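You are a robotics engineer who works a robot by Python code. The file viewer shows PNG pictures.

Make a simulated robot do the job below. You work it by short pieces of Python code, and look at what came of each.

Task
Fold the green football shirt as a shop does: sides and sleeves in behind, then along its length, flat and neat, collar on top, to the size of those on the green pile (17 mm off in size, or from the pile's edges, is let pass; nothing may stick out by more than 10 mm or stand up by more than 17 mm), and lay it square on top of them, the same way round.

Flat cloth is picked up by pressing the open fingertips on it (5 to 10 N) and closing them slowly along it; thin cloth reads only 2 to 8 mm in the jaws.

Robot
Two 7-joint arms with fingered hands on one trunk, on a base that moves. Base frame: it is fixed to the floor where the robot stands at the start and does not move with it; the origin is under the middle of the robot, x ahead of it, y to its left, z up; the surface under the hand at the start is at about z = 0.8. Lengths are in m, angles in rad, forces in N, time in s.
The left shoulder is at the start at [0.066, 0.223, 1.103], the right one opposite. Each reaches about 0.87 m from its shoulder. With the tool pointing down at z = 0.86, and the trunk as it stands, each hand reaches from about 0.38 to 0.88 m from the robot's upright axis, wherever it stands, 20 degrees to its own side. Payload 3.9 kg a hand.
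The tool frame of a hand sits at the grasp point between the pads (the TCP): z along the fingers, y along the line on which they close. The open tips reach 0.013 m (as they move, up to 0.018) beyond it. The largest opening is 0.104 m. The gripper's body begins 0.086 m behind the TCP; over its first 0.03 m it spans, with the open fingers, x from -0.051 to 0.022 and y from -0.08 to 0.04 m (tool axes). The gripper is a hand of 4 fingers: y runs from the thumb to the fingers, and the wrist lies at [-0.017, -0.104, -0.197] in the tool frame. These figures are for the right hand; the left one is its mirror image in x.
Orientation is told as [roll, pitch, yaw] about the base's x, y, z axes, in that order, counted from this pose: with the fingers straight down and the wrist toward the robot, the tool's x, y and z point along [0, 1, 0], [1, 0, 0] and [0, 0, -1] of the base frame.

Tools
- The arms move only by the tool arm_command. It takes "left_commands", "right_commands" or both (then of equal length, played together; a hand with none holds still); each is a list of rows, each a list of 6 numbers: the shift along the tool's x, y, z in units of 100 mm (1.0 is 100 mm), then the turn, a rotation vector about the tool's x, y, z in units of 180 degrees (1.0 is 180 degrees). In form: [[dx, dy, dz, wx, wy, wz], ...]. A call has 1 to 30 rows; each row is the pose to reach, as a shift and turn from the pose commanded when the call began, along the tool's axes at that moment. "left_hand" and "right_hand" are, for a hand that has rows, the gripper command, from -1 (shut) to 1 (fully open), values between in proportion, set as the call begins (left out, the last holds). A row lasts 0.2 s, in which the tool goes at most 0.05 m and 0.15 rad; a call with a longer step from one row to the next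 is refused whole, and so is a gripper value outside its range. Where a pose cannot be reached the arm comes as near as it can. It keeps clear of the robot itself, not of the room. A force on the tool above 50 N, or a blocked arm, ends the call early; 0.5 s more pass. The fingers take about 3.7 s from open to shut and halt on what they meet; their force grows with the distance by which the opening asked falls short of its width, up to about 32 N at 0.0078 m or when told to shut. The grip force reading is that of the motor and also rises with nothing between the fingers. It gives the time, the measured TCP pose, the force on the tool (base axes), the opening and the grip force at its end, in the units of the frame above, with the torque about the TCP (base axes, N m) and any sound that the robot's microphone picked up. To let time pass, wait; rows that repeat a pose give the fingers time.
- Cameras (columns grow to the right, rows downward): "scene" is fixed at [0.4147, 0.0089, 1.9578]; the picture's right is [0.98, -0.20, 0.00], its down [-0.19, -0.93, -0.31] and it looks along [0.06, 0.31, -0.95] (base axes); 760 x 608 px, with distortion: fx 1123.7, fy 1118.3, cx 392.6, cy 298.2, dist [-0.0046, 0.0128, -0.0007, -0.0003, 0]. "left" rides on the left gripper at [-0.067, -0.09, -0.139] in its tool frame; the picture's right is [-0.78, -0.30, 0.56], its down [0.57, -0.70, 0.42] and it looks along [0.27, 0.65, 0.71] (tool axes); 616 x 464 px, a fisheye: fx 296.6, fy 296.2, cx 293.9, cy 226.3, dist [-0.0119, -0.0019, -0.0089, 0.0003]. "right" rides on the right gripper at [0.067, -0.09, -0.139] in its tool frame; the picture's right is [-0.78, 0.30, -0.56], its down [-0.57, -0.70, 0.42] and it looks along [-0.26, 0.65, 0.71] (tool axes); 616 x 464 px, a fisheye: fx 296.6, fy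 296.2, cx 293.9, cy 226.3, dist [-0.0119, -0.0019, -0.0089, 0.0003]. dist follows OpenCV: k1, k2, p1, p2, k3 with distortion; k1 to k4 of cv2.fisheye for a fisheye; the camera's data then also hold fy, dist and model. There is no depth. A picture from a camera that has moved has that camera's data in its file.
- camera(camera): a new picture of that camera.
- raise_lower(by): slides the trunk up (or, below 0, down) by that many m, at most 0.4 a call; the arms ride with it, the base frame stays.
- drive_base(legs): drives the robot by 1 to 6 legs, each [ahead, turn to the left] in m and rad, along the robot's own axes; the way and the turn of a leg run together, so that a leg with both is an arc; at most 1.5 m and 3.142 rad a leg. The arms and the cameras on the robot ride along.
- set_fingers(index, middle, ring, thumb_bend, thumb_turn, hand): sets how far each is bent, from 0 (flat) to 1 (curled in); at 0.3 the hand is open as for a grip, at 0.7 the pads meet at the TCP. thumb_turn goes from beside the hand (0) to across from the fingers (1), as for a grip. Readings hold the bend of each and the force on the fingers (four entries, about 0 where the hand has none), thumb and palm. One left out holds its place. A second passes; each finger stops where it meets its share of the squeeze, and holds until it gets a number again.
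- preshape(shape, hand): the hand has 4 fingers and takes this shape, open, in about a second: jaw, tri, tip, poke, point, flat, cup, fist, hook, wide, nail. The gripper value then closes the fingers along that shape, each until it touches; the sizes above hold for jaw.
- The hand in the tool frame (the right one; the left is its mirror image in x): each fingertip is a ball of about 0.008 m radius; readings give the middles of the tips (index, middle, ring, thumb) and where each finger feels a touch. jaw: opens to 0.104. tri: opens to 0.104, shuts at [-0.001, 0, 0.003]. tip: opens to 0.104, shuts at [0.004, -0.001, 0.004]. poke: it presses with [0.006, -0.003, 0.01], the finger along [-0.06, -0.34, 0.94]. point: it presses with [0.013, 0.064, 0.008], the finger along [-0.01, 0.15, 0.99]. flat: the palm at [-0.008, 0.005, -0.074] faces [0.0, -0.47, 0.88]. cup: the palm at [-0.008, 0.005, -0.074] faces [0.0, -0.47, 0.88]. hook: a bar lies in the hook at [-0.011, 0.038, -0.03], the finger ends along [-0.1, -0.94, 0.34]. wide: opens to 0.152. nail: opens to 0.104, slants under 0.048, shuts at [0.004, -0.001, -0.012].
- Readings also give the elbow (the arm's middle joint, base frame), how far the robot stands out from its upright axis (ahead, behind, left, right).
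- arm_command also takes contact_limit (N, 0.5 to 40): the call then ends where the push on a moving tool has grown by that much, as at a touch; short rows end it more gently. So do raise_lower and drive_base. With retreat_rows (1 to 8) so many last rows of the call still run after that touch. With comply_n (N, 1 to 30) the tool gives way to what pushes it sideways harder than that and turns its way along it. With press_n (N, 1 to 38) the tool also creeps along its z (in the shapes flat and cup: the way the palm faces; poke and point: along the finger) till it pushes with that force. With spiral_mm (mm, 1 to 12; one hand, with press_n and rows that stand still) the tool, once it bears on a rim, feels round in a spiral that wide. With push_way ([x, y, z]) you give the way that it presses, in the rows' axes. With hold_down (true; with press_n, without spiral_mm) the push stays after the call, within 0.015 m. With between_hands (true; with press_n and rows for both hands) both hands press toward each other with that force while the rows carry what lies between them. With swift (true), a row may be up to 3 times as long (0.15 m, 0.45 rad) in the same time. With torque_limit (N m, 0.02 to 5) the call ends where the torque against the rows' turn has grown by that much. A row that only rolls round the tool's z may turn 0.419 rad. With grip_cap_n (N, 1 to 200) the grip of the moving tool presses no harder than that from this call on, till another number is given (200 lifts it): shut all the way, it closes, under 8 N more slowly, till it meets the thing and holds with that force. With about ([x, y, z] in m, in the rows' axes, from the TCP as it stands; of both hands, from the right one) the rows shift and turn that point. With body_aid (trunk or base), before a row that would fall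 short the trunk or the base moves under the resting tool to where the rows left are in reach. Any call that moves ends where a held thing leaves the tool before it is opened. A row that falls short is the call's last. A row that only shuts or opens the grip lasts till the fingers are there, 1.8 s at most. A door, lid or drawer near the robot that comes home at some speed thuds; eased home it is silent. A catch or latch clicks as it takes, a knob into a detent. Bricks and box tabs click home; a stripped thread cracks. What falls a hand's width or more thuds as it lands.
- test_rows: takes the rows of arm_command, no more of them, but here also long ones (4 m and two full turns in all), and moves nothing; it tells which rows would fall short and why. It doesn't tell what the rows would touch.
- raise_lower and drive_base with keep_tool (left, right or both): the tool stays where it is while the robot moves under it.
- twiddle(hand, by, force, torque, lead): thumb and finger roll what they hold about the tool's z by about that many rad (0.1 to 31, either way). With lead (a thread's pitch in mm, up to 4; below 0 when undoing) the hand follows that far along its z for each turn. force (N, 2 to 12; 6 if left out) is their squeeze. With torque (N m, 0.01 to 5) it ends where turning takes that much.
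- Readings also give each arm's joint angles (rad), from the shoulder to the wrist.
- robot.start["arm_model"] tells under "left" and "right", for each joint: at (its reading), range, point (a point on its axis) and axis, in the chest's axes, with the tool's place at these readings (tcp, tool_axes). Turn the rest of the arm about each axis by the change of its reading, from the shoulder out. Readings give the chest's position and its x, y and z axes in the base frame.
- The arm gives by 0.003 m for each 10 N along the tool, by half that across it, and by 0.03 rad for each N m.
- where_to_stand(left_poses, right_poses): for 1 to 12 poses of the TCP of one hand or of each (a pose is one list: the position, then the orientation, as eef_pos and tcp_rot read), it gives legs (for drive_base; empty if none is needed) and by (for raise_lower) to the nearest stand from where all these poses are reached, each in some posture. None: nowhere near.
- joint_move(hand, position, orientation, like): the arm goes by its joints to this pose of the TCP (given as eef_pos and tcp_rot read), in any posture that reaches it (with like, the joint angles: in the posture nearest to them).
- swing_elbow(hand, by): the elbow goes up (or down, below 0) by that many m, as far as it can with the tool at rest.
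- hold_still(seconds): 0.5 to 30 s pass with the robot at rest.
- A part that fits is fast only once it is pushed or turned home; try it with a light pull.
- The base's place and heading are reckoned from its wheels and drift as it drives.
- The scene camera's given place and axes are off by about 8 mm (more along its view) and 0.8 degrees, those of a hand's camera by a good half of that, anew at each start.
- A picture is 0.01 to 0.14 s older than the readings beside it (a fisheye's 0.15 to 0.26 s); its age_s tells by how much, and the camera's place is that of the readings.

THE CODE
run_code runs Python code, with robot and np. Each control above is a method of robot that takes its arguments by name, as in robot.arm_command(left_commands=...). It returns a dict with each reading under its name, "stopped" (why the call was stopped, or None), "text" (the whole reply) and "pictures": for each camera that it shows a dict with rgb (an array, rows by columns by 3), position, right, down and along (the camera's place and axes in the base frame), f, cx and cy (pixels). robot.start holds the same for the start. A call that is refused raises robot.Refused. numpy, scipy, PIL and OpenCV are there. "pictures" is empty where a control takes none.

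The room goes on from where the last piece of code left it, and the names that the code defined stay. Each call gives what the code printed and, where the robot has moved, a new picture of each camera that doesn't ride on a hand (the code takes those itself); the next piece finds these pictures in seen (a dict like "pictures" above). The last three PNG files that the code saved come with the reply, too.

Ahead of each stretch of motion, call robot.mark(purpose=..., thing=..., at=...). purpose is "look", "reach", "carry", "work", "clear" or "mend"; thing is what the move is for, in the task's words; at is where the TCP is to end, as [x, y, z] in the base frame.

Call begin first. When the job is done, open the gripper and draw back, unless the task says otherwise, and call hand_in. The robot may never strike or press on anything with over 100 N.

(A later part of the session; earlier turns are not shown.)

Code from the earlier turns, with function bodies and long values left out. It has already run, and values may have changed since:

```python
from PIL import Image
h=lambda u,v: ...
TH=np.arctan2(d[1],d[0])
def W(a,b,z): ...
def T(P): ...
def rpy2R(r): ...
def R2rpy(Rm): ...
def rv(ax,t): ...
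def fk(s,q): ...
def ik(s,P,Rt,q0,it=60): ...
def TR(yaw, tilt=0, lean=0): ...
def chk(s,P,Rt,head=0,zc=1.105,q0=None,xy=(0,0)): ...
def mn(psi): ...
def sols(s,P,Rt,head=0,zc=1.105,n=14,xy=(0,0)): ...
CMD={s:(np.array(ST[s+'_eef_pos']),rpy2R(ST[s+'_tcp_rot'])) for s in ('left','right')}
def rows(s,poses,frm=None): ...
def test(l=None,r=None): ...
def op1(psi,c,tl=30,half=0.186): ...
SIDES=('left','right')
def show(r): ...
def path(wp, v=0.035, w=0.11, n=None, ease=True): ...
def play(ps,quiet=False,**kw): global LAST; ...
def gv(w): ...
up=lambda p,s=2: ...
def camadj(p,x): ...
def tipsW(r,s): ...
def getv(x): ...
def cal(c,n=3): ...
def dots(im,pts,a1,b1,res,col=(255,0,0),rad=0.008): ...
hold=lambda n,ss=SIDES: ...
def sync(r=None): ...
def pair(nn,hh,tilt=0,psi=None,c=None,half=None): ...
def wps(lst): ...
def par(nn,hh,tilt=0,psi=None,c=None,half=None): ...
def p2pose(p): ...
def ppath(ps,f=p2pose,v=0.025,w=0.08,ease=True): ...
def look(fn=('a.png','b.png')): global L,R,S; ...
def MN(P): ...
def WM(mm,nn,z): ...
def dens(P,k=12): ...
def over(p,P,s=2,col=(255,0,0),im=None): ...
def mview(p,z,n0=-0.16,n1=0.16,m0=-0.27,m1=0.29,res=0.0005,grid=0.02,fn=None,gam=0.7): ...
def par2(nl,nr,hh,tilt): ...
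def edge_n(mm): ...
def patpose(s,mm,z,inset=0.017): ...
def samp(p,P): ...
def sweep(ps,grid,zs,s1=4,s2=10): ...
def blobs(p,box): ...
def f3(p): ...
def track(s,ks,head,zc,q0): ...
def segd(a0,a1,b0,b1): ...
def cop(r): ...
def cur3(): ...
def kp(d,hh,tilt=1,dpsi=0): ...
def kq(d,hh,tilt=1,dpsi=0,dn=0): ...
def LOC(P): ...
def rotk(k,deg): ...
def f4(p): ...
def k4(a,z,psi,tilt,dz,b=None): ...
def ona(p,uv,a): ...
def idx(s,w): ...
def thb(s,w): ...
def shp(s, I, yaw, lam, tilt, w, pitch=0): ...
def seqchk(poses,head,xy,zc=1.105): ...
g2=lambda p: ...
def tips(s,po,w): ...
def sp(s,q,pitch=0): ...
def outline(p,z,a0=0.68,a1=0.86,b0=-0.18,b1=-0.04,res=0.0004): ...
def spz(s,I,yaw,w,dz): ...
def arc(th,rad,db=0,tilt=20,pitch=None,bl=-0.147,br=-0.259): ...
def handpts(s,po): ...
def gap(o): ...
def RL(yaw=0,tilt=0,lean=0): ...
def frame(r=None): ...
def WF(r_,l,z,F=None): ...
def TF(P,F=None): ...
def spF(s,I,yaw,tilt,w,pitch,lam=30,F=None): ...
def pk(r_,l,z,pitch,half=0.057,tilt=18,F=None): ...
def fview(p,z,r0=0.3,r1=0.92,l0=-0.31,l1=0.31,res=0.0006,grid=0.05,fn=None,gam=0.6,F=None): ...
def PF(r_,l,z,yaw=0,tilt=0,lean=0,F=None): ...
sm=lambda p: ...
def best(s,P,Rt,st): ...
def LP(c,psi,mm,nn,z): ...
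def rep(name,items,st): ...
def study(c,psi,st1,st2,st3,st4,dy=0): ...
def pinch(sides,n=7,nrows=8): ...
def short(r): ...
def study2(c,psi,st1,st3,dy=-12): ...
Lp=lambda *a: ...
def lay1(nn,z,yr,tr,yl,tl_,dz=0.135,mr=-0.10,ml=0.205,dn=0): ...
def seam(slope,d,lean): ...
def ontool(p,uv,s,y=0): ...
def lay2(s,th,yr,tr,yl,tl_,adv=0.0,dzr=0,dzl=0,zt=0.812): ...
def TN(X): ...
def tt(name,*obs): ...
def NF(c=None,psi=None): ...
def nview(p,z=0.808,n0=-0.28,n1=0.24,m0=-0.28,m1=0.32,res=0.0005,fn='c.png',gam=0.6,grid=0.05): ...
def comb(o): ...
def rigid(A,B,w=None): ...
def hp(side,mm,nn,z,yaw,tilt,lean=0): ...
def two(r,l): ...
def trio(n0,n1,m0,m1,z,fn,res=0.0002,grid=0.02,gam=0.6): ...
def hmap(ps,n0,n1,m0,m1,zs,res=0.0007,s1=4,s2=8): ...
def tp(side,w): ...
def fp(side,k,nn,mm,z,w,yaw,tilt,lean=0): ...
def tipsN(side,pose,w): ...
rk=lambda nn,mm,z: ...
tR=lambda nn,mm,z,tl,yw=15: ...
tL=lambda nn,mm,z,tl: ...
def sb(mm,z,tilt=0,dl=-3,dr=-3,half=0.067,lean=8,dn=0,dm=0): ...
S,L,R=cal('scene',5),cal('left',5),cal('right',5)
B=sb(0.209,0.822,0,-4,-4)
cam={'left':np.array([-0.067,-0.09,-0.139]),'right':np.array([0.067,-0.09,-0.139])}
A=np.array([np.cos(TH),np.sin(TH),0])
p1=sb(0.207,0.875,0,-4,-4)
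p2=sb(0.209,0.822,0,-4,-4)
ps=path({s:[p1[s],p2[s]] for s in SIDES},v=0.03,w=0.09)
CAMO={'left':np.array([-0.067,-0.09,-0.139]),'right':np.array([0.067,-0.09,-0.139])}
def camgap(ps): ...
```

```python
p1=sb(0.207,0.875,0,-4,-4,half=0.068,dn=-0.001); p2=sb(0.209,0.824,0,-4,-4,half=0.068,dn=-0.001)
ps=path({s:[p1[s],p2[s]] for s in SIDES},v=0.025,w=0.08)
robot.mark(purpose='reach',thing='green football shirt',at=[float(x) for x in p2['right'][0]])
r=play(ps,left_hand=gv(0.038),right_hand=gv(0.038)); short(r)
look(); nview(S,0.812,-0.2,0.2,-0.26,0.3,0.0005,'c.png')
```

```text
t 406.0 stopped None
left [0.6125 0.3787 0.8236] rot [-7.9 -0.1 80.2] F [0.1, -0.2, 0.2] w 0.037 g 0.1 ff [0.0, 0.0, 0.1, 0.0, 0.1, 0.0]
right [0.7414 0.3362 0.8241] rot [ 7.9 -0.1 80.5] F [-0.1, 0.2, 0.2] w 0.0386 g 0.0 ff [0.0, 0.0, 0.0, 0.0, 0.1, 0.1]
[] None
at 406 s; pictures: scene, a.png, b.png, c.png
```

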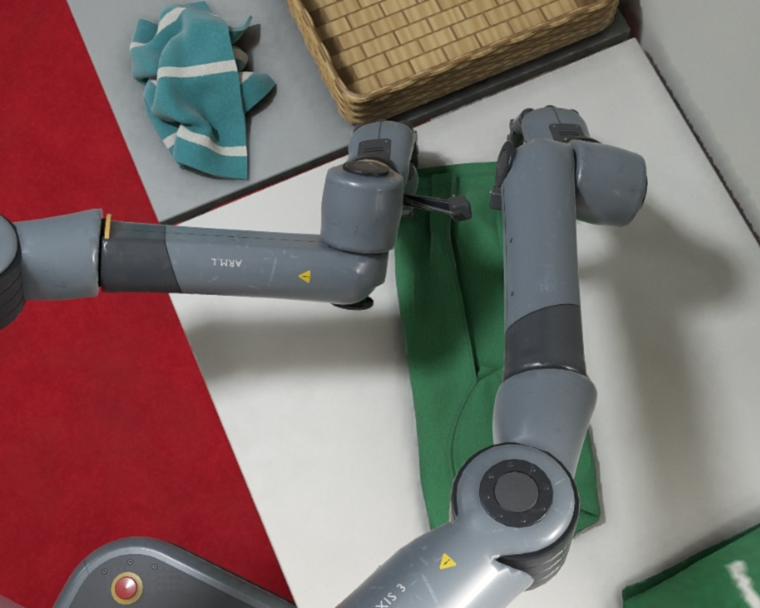

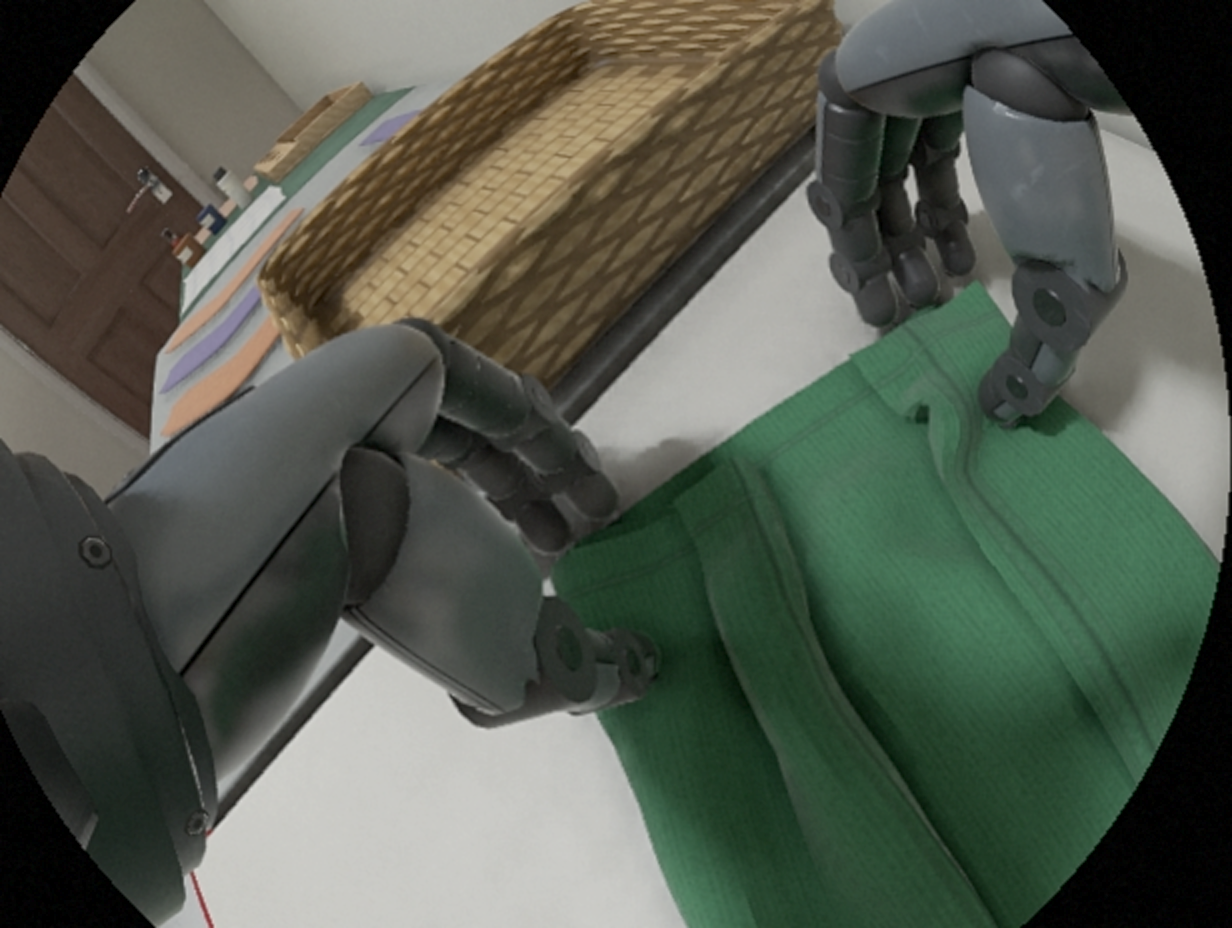

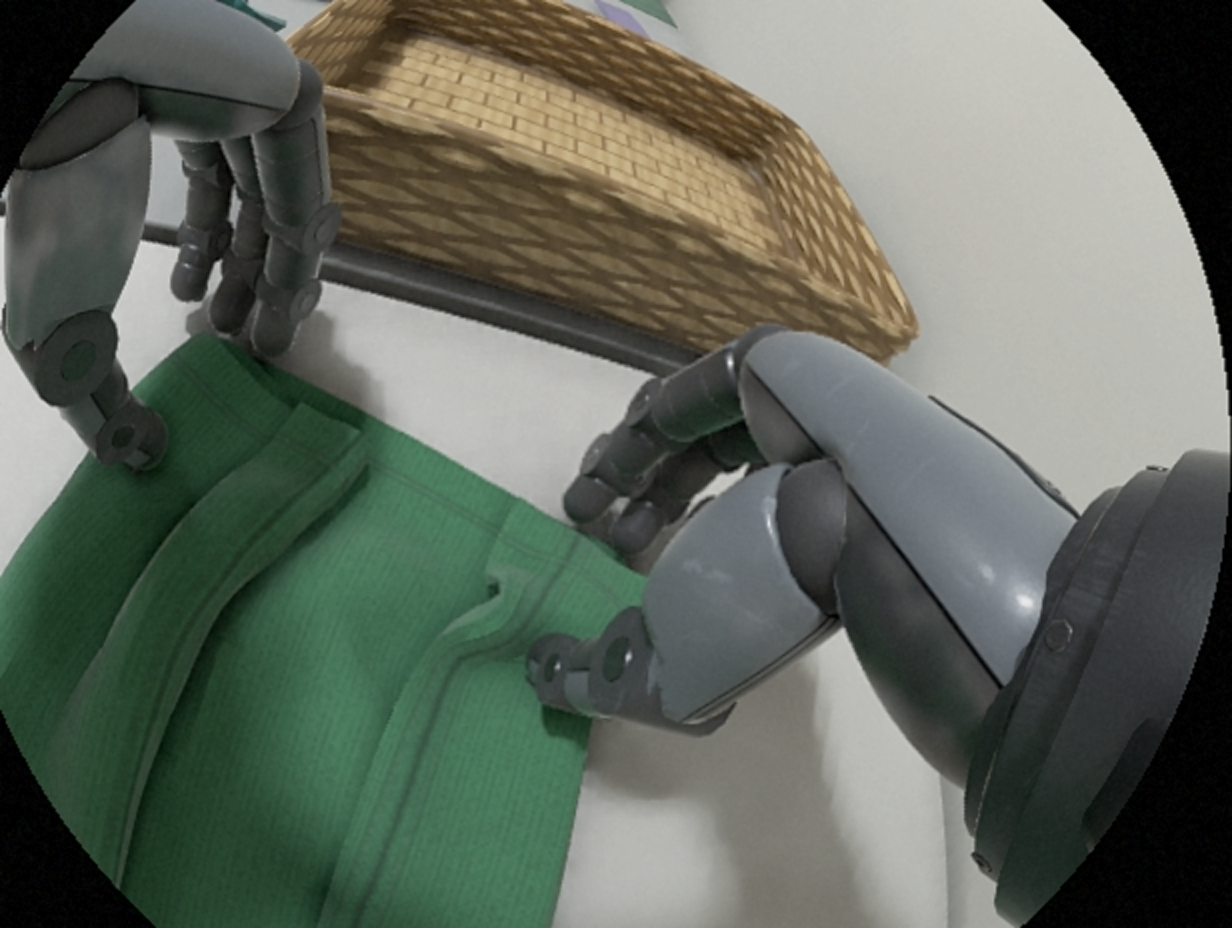

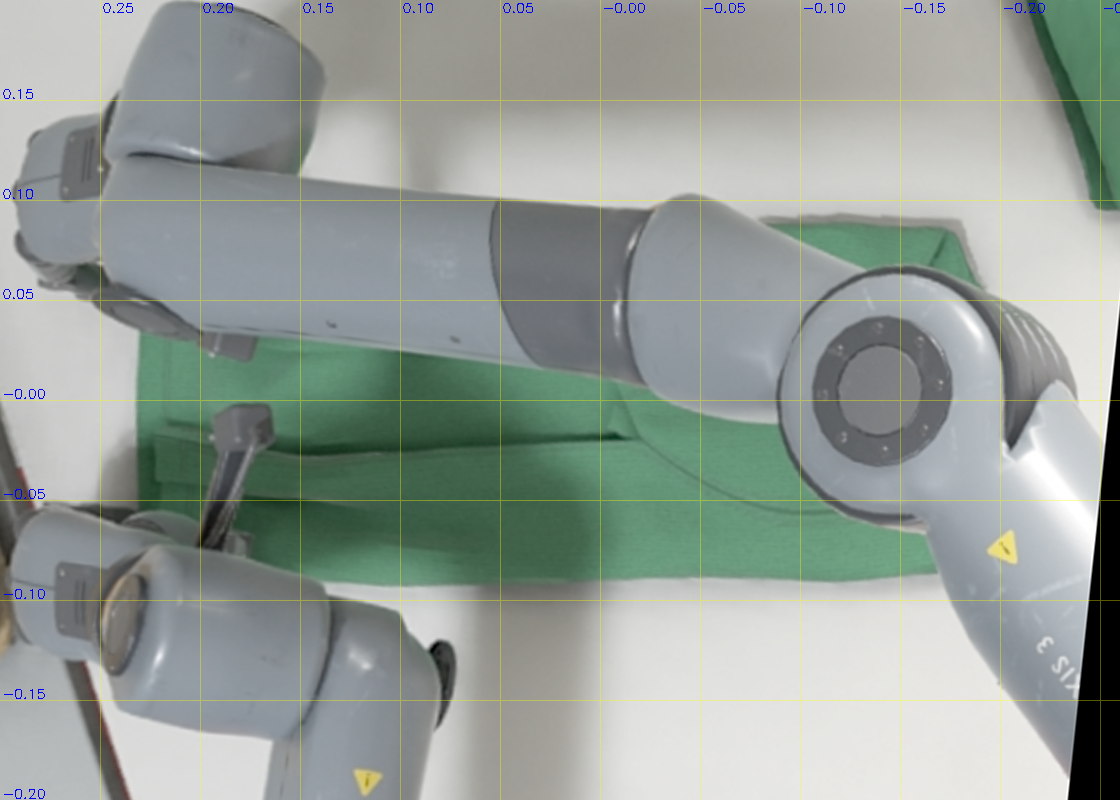

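```python
robot.mark(purpose='reach',thing='green football shirt',at=[float(x) for x in sb(0.209,0.817,half=0.068)['right'][0]])
r=play(hold(6,SIDES),quiet=True,press_n=7)
print('pressed',[(TN(r[s+'_eef_pos']),r[s+'_contact_force']) for s in SIDES],r['stopped'])
r=play(hold(9,SIDES),press_n=7,left_hand=-1,right_hand=-1)
print([TN(r[s+'_eef_pos']) for s in SIDES])
look(); nview(S,0.812,-0.2,0.2,-0.26,0.3,0.0005,'c.png')
```

```text
pressed [(array([-0.068,  0.209,  0.818]), [-0.7, 0.0, 6.1]), (array([0.066, 0.209, 0.819]), [1.6, 0.5, 6.7])] None
t 411.5 stopped None
left [0.6134 0.3773 0.8178] rot [-8.2 -0.3 80.1] F [1.6, -0.8, 6.9] w 0.0 g 32.4 ff [0.1, 0.0, 0.1, 0.1, 0.1, 0.1]
right [0.7397 0.3367 0.8197] rot [ 7.8 -0.2 80.5] F [-1.0, -0.3, 7.0] w 0.0 g 32.3 ff [0.0, 0.8, 0.1, 0.0, 0.1, 0.0]
[array([-0.067,  0.208,  0.818]), array([0.065, 0.209, 0.82 ])]
at 412 s; pictures: scene, a.png, b.png, c.png
```

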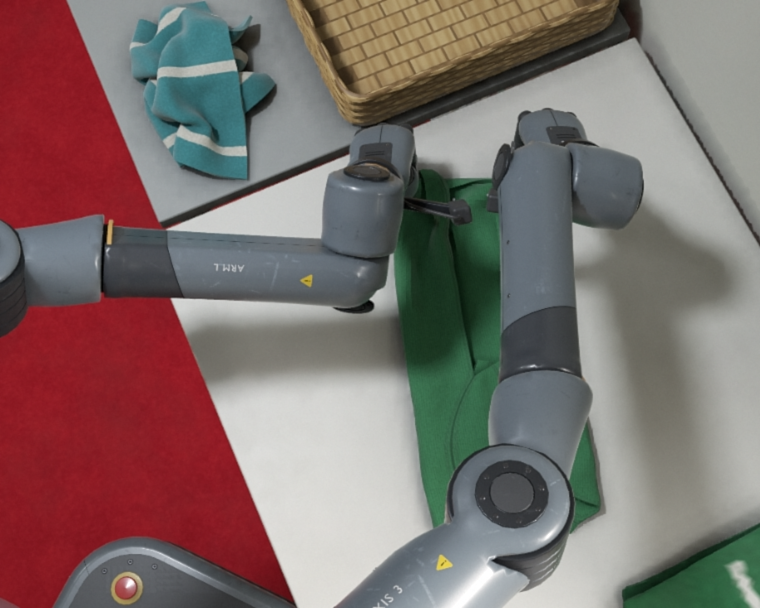

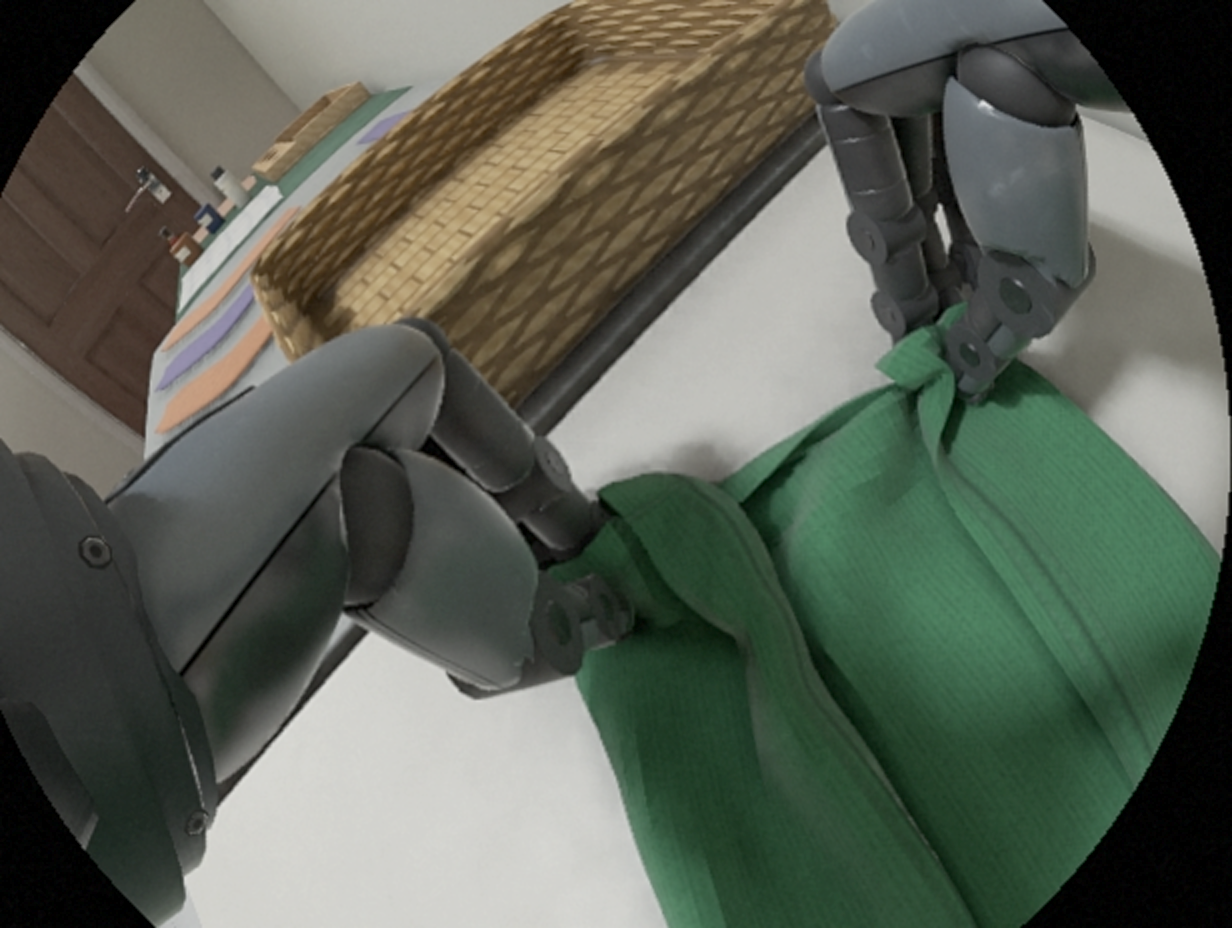

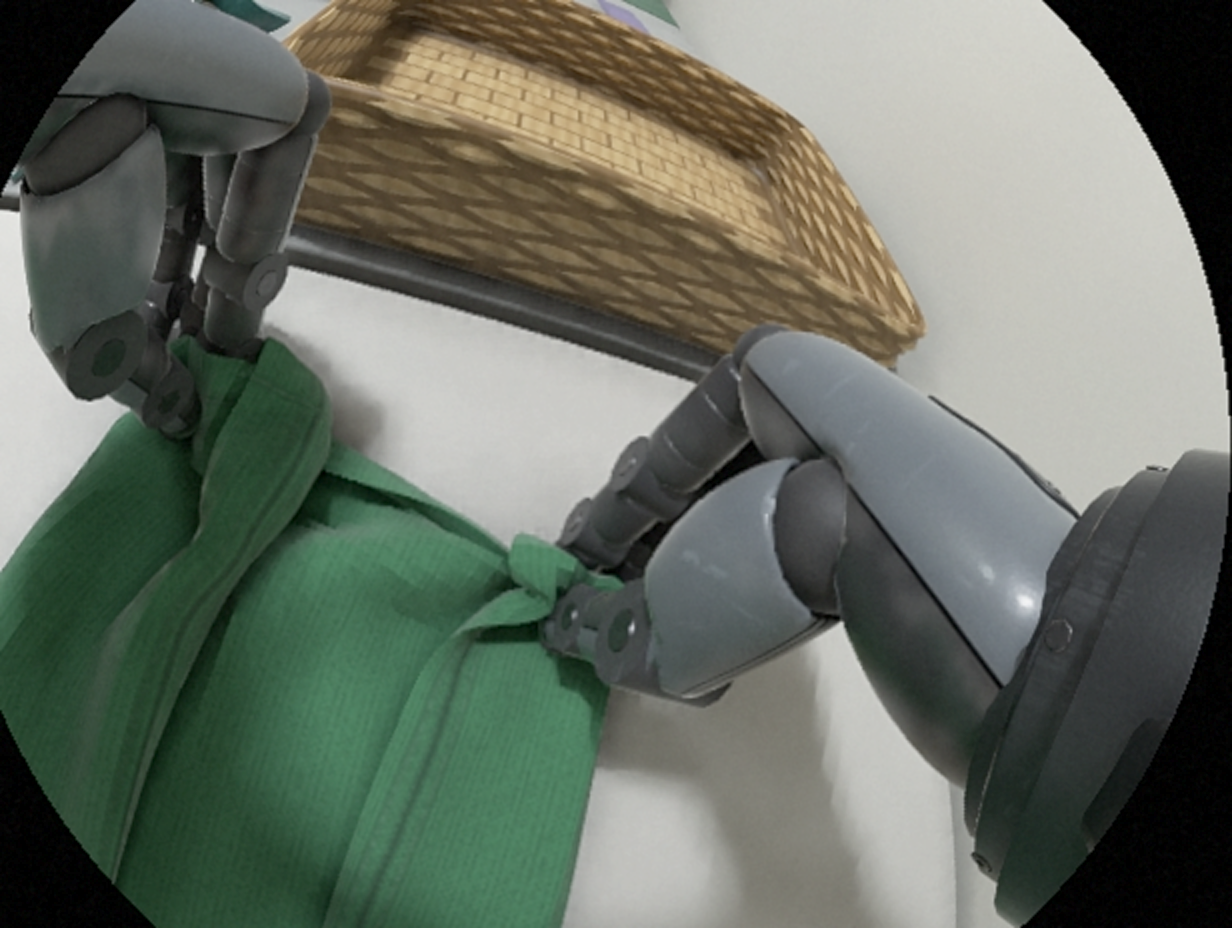

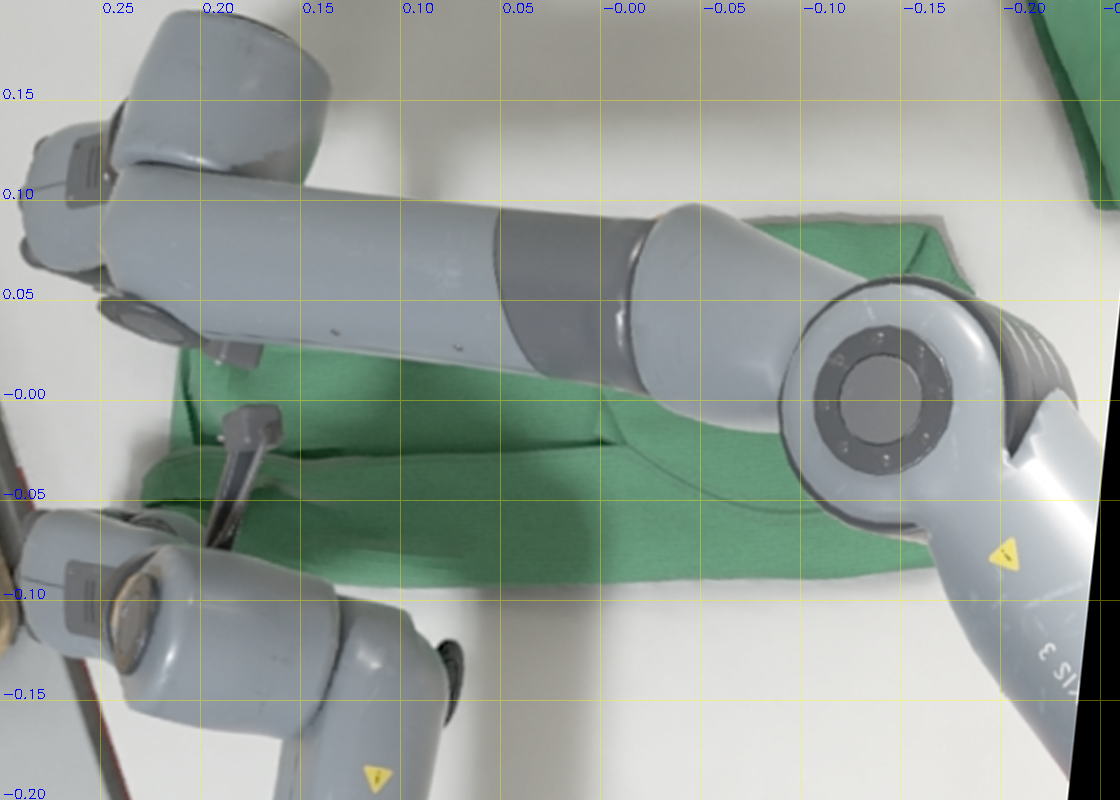

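```python
kw=dict(half=0.0675,dn=-0.001)
way=[sb(0.197,0.84,1,-4,-4,**kw),sb(0.15,0.88,3,-6,-4,**kw),sb(0.08,0.92,6,-10,-3,**kw),sb(0.0,0.935,10,-14,-2,lean=7,**kw),sb(-0.06,0.91,14,-17,-1,lean=6,**kw),sb(-0.098,0.875,17,-19,0,lean=5.5,**kw)]
ps=path({s:[w_[s] for w_ in way] for s in SIDES},v=0.02,w=0.08)
print(len(ps['left'])); print(test(ps['left'],ps['right'])); print(camgap(ps))
```

```text
23
every row is in reach
left fingertips at the last pose, as now bent (base frame): [[0.493, 0.197, 0.866], [0.478, 0.206, 0.865], [0.461, 0.212, 0.866], [0.48, 0.189, 0.864]]
right fingertips at the last pose, as now bent (base frame): [[0.614, 0.189, 0.867], [0.632, 0.188, 0.865], [0.65, 0.183, 0.867], [0.619, 0.171, 0.862]]
[0.04, 0.04, 0.041, 0.043, 0.044, 0.045, 0.046, 0.049, 0.051, 0.053, 0.056, 0.057, 0.059, 0.06, 0.062, 0.064, 0.066, 0.067, 0.07, 0.071, 0.073, 0.073, 0.074]
at 412 s; pictures: scene
```

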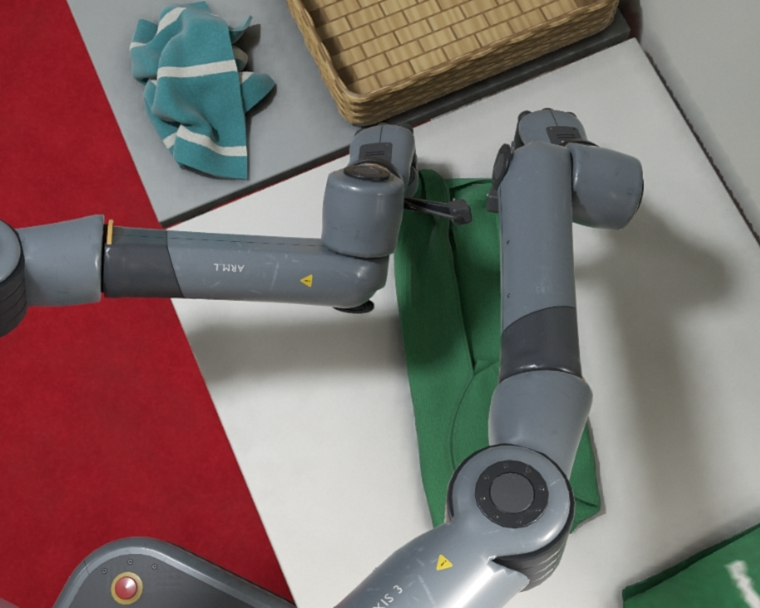

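```python
robot.mark(purpose='work',thing='green football shirt',at=[float(x) for x in way[-1]['right'][0]])
ps1={s:ps[s][:13] for s in SIDES}; ps2={s:ps[s][13:] for s in SIDES}
r=play(ps1); short(r); print([TN(r[s+'_eef_pos']) for s in SIDES],[TN(CMD[s][0]) for s in SIDES])
look(); nview(S,0.812,-0.2,0.2,-0.26,0.3,0.0005,'c.png')
```

```text
t 415.2 stopped None
left [0.5595 0.2152 0.925 ] rot [-7.5 -8.  72.5] F [0.4, -0.1, 0.0] w 0.0 g 31.9 ff [0.0, 0.1, 0.0, 0.0, 0.0, 0.1]
right [0.6873 0.1719 0.9255] rot [ 7.5 -8.2 82.2] F [-0.3, 0.4, 0.0] w 0.0 g 14.3 ff [0.0, 0.0, 0.0, 0.1, 0.1, 0.1]
[] None
[array([-0.068,  0.037,  0.925]), array([0.067, 0.036, 0.926])] [array([-0.068,  0.036,  0.931]), array([0.067, 0.036, 0.931])]
at 415 s; pictures: scene, a.png, b.png, c.png
```

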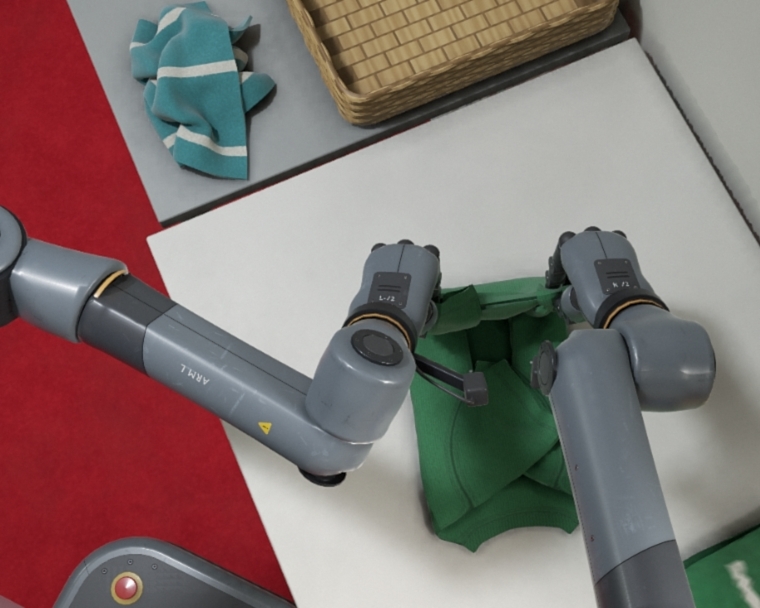

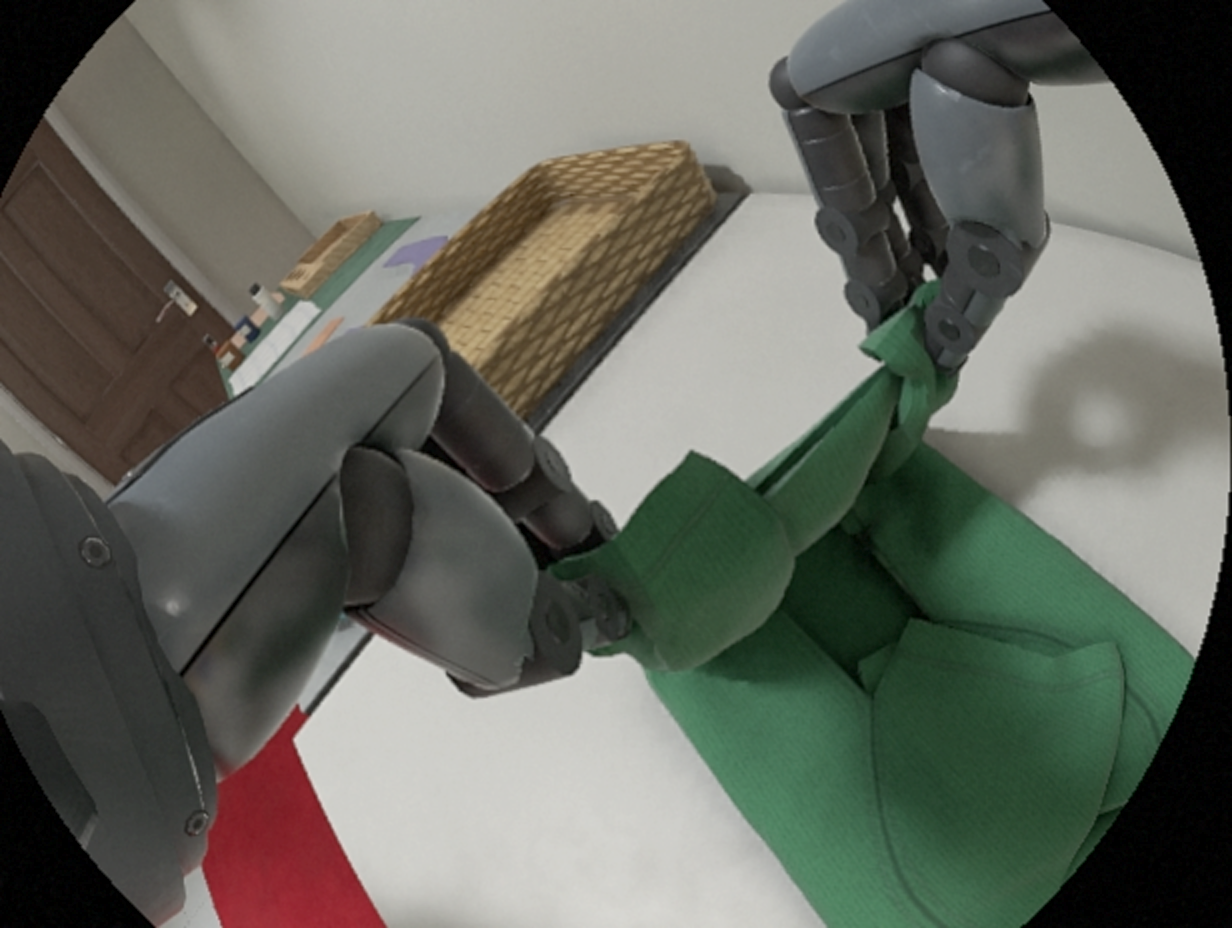

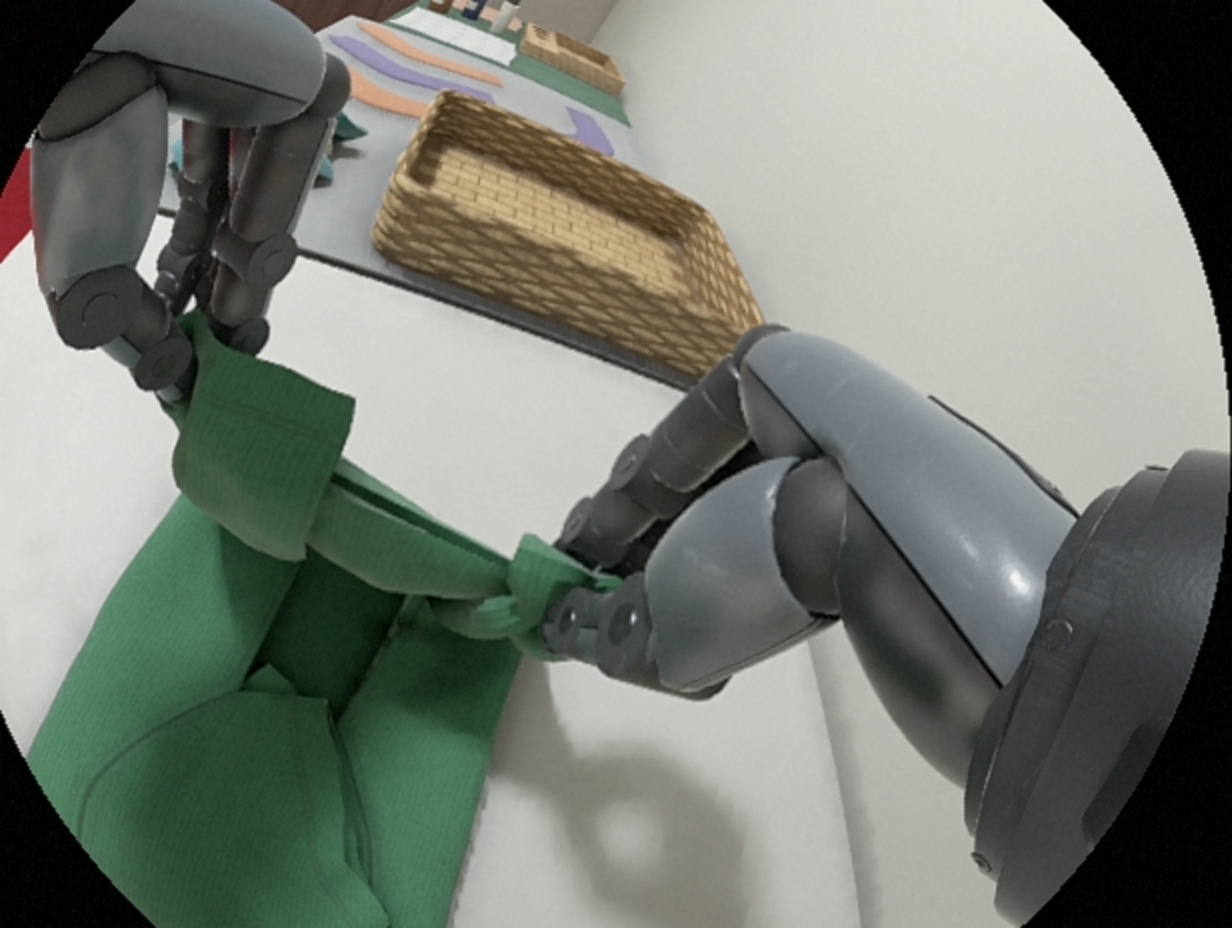

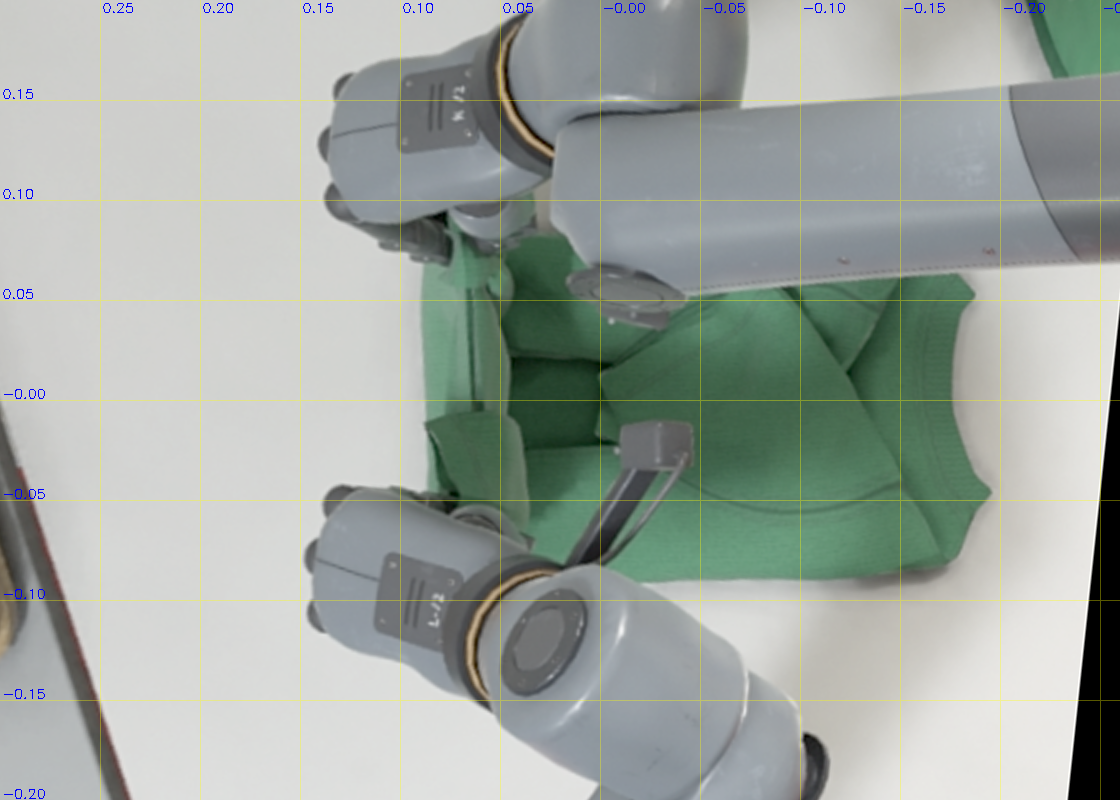

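```python
sync()
ps2=path({s:[w_[s] for w_ in way[3:]] for s in SIDES},v=0.02,w=0.08)
t_=test(ps2['left'],ps2['right']); print(t_[:40])
assert t_.startswith('every')
r=play(ps2); short(r); print([TN(r[s+'_eef_pos']) for s in SIDES],[TN(CMD[s][0]) for s in SIDES])
look(); nview(S,0.82,-0.2,0.2,-0.26,0.3,0.0005,'c.png')
```

```text
every row is in reach
left fingertips at
t 417.7 stopped None
left [0.5166 0.0866 0.8755] rot [ -5.4 -17.4  65.2] F [0.7, 0.0, 0.1] w 0.0 g 32.3 ff [0.0, 0.1, 0.1, 0.1, 0.0, 0.1]
right [0.6455 0.0441 0.8755] rot [  5.3 -17.1  84.2] F [-0.5, 0.1, 0.1] w 0.0 g 14.2 ff [0.1, 0.1, 0.0, 0.0, 0.0, 0.0]
[] None
[array([-0.069, -0.098,  0.876]), array([ 0.067, -0.099,  0.876])] [array([-0.068, -0.098,  0.875]), array([ 0.067, -0.098,  0.875])]
at 418 s; pictures: scene, a.png, b.png, c.png
```

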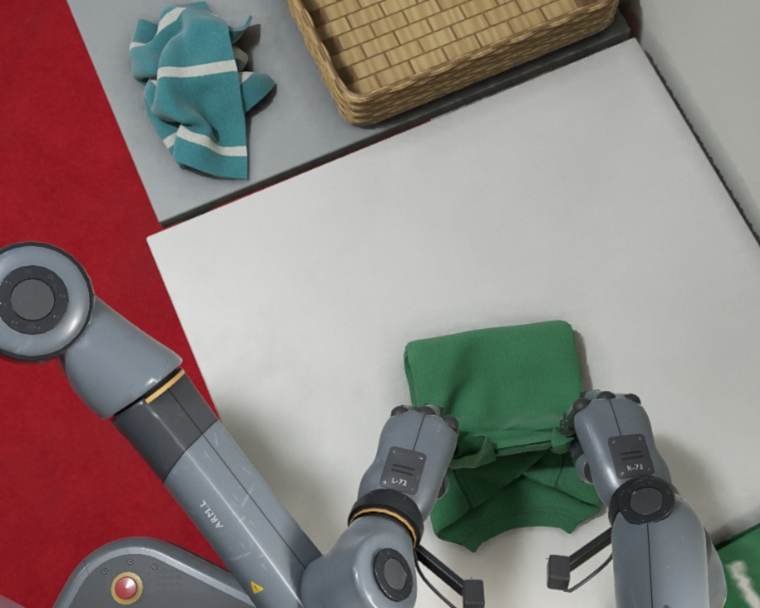

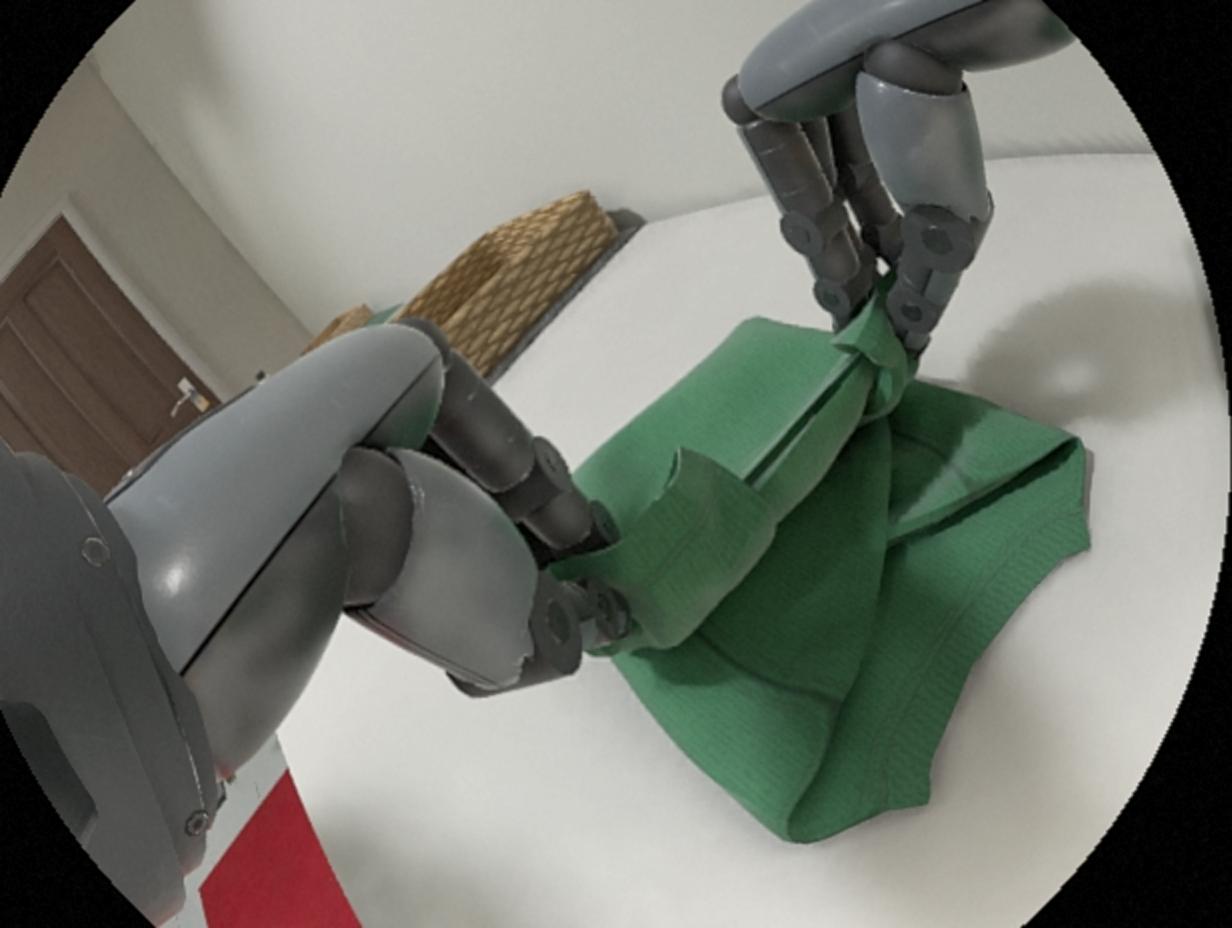

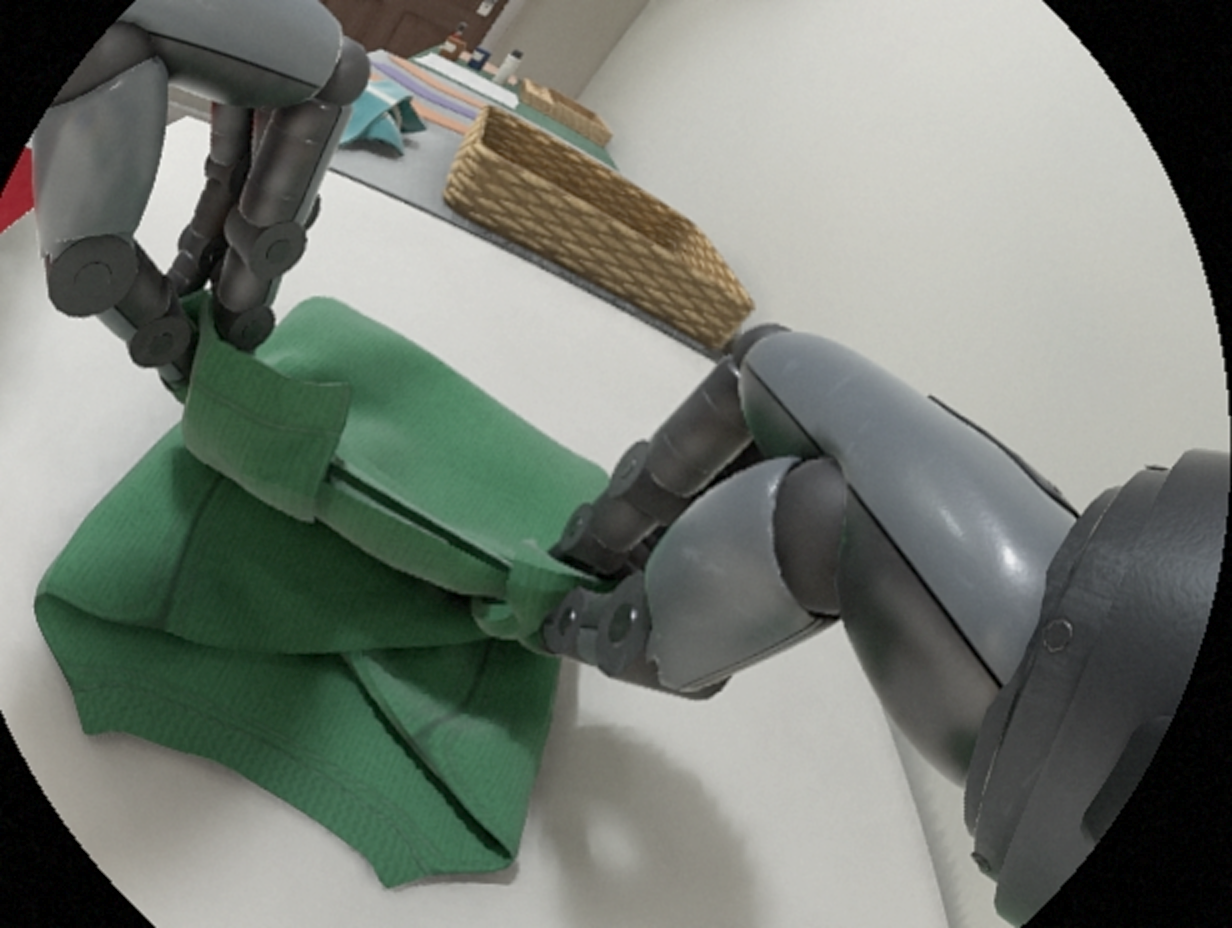

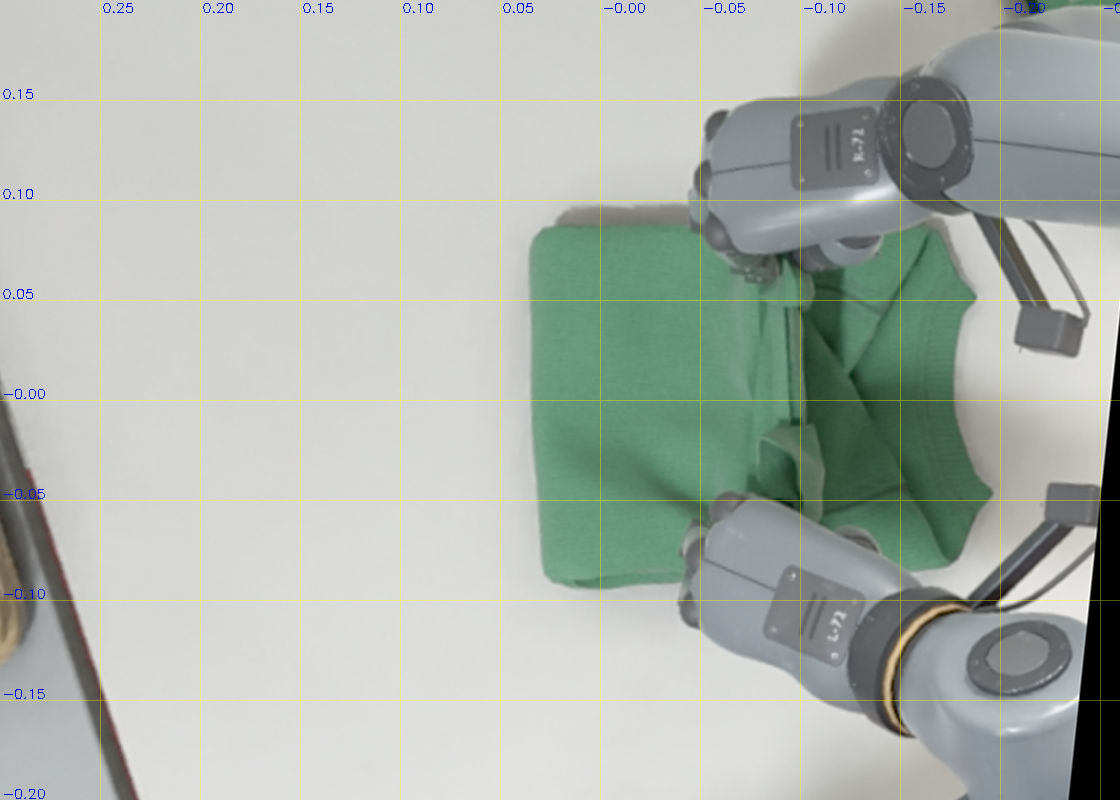

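```python
H=lambda u,v:h(u,v)
tt('near tip',(L,H(930,803)),(R,H(87,733)),(S,(474,552)))
tt('far tip',(L,H(1089,547)),(R,H(387,886)),(S,(571,533)))
tt('near shoulder',(L,H(795,840)),(R,H(36,600)))
tt('far shoulder',(L,H(1083,440)),(R,H(513,862)))
tt('near flap corner',(L,H(678,448)),(R,H(349,383)))
tt('near flap bottom',(L,H(775,525)),(R,H(315,520)))
tt('far flap corner',(L,H(833,343)),(R,H(511,545)))
tt('sleeve cross',(L,H(888,540)),(R,H(345,655)))
trio(-0.11,0.11,-0.21,0.05,0.825,'a.png',res=0.0004)
```

```text
near tip [-0.045 -0.196  0.799] [0.0007 0.0007 0.0014]
far tip [ 0.057 -0.188  0.798] [0.0003 0.0015 0.0016]
near shoulder [-0.08  -0.176  0.81 ] [0.0005 0.0005]
far shoulder [ 0.092 -0.167  0.809] [0.0003 0.0003]
near flap corner [-0.024 -0.093  0.885] [0.0002 0.0002]
near flap bottom [-0.014 -0.106  0.843] [0.0005 0.0005]
far flap corner [ 0.04  -0.1    0.875] [0.0018 0.0018]
sleeve cross [ 0.015 -0.123  0.81 ] [0.0007 0.0007]
at 418 s; pictures: a.png
```

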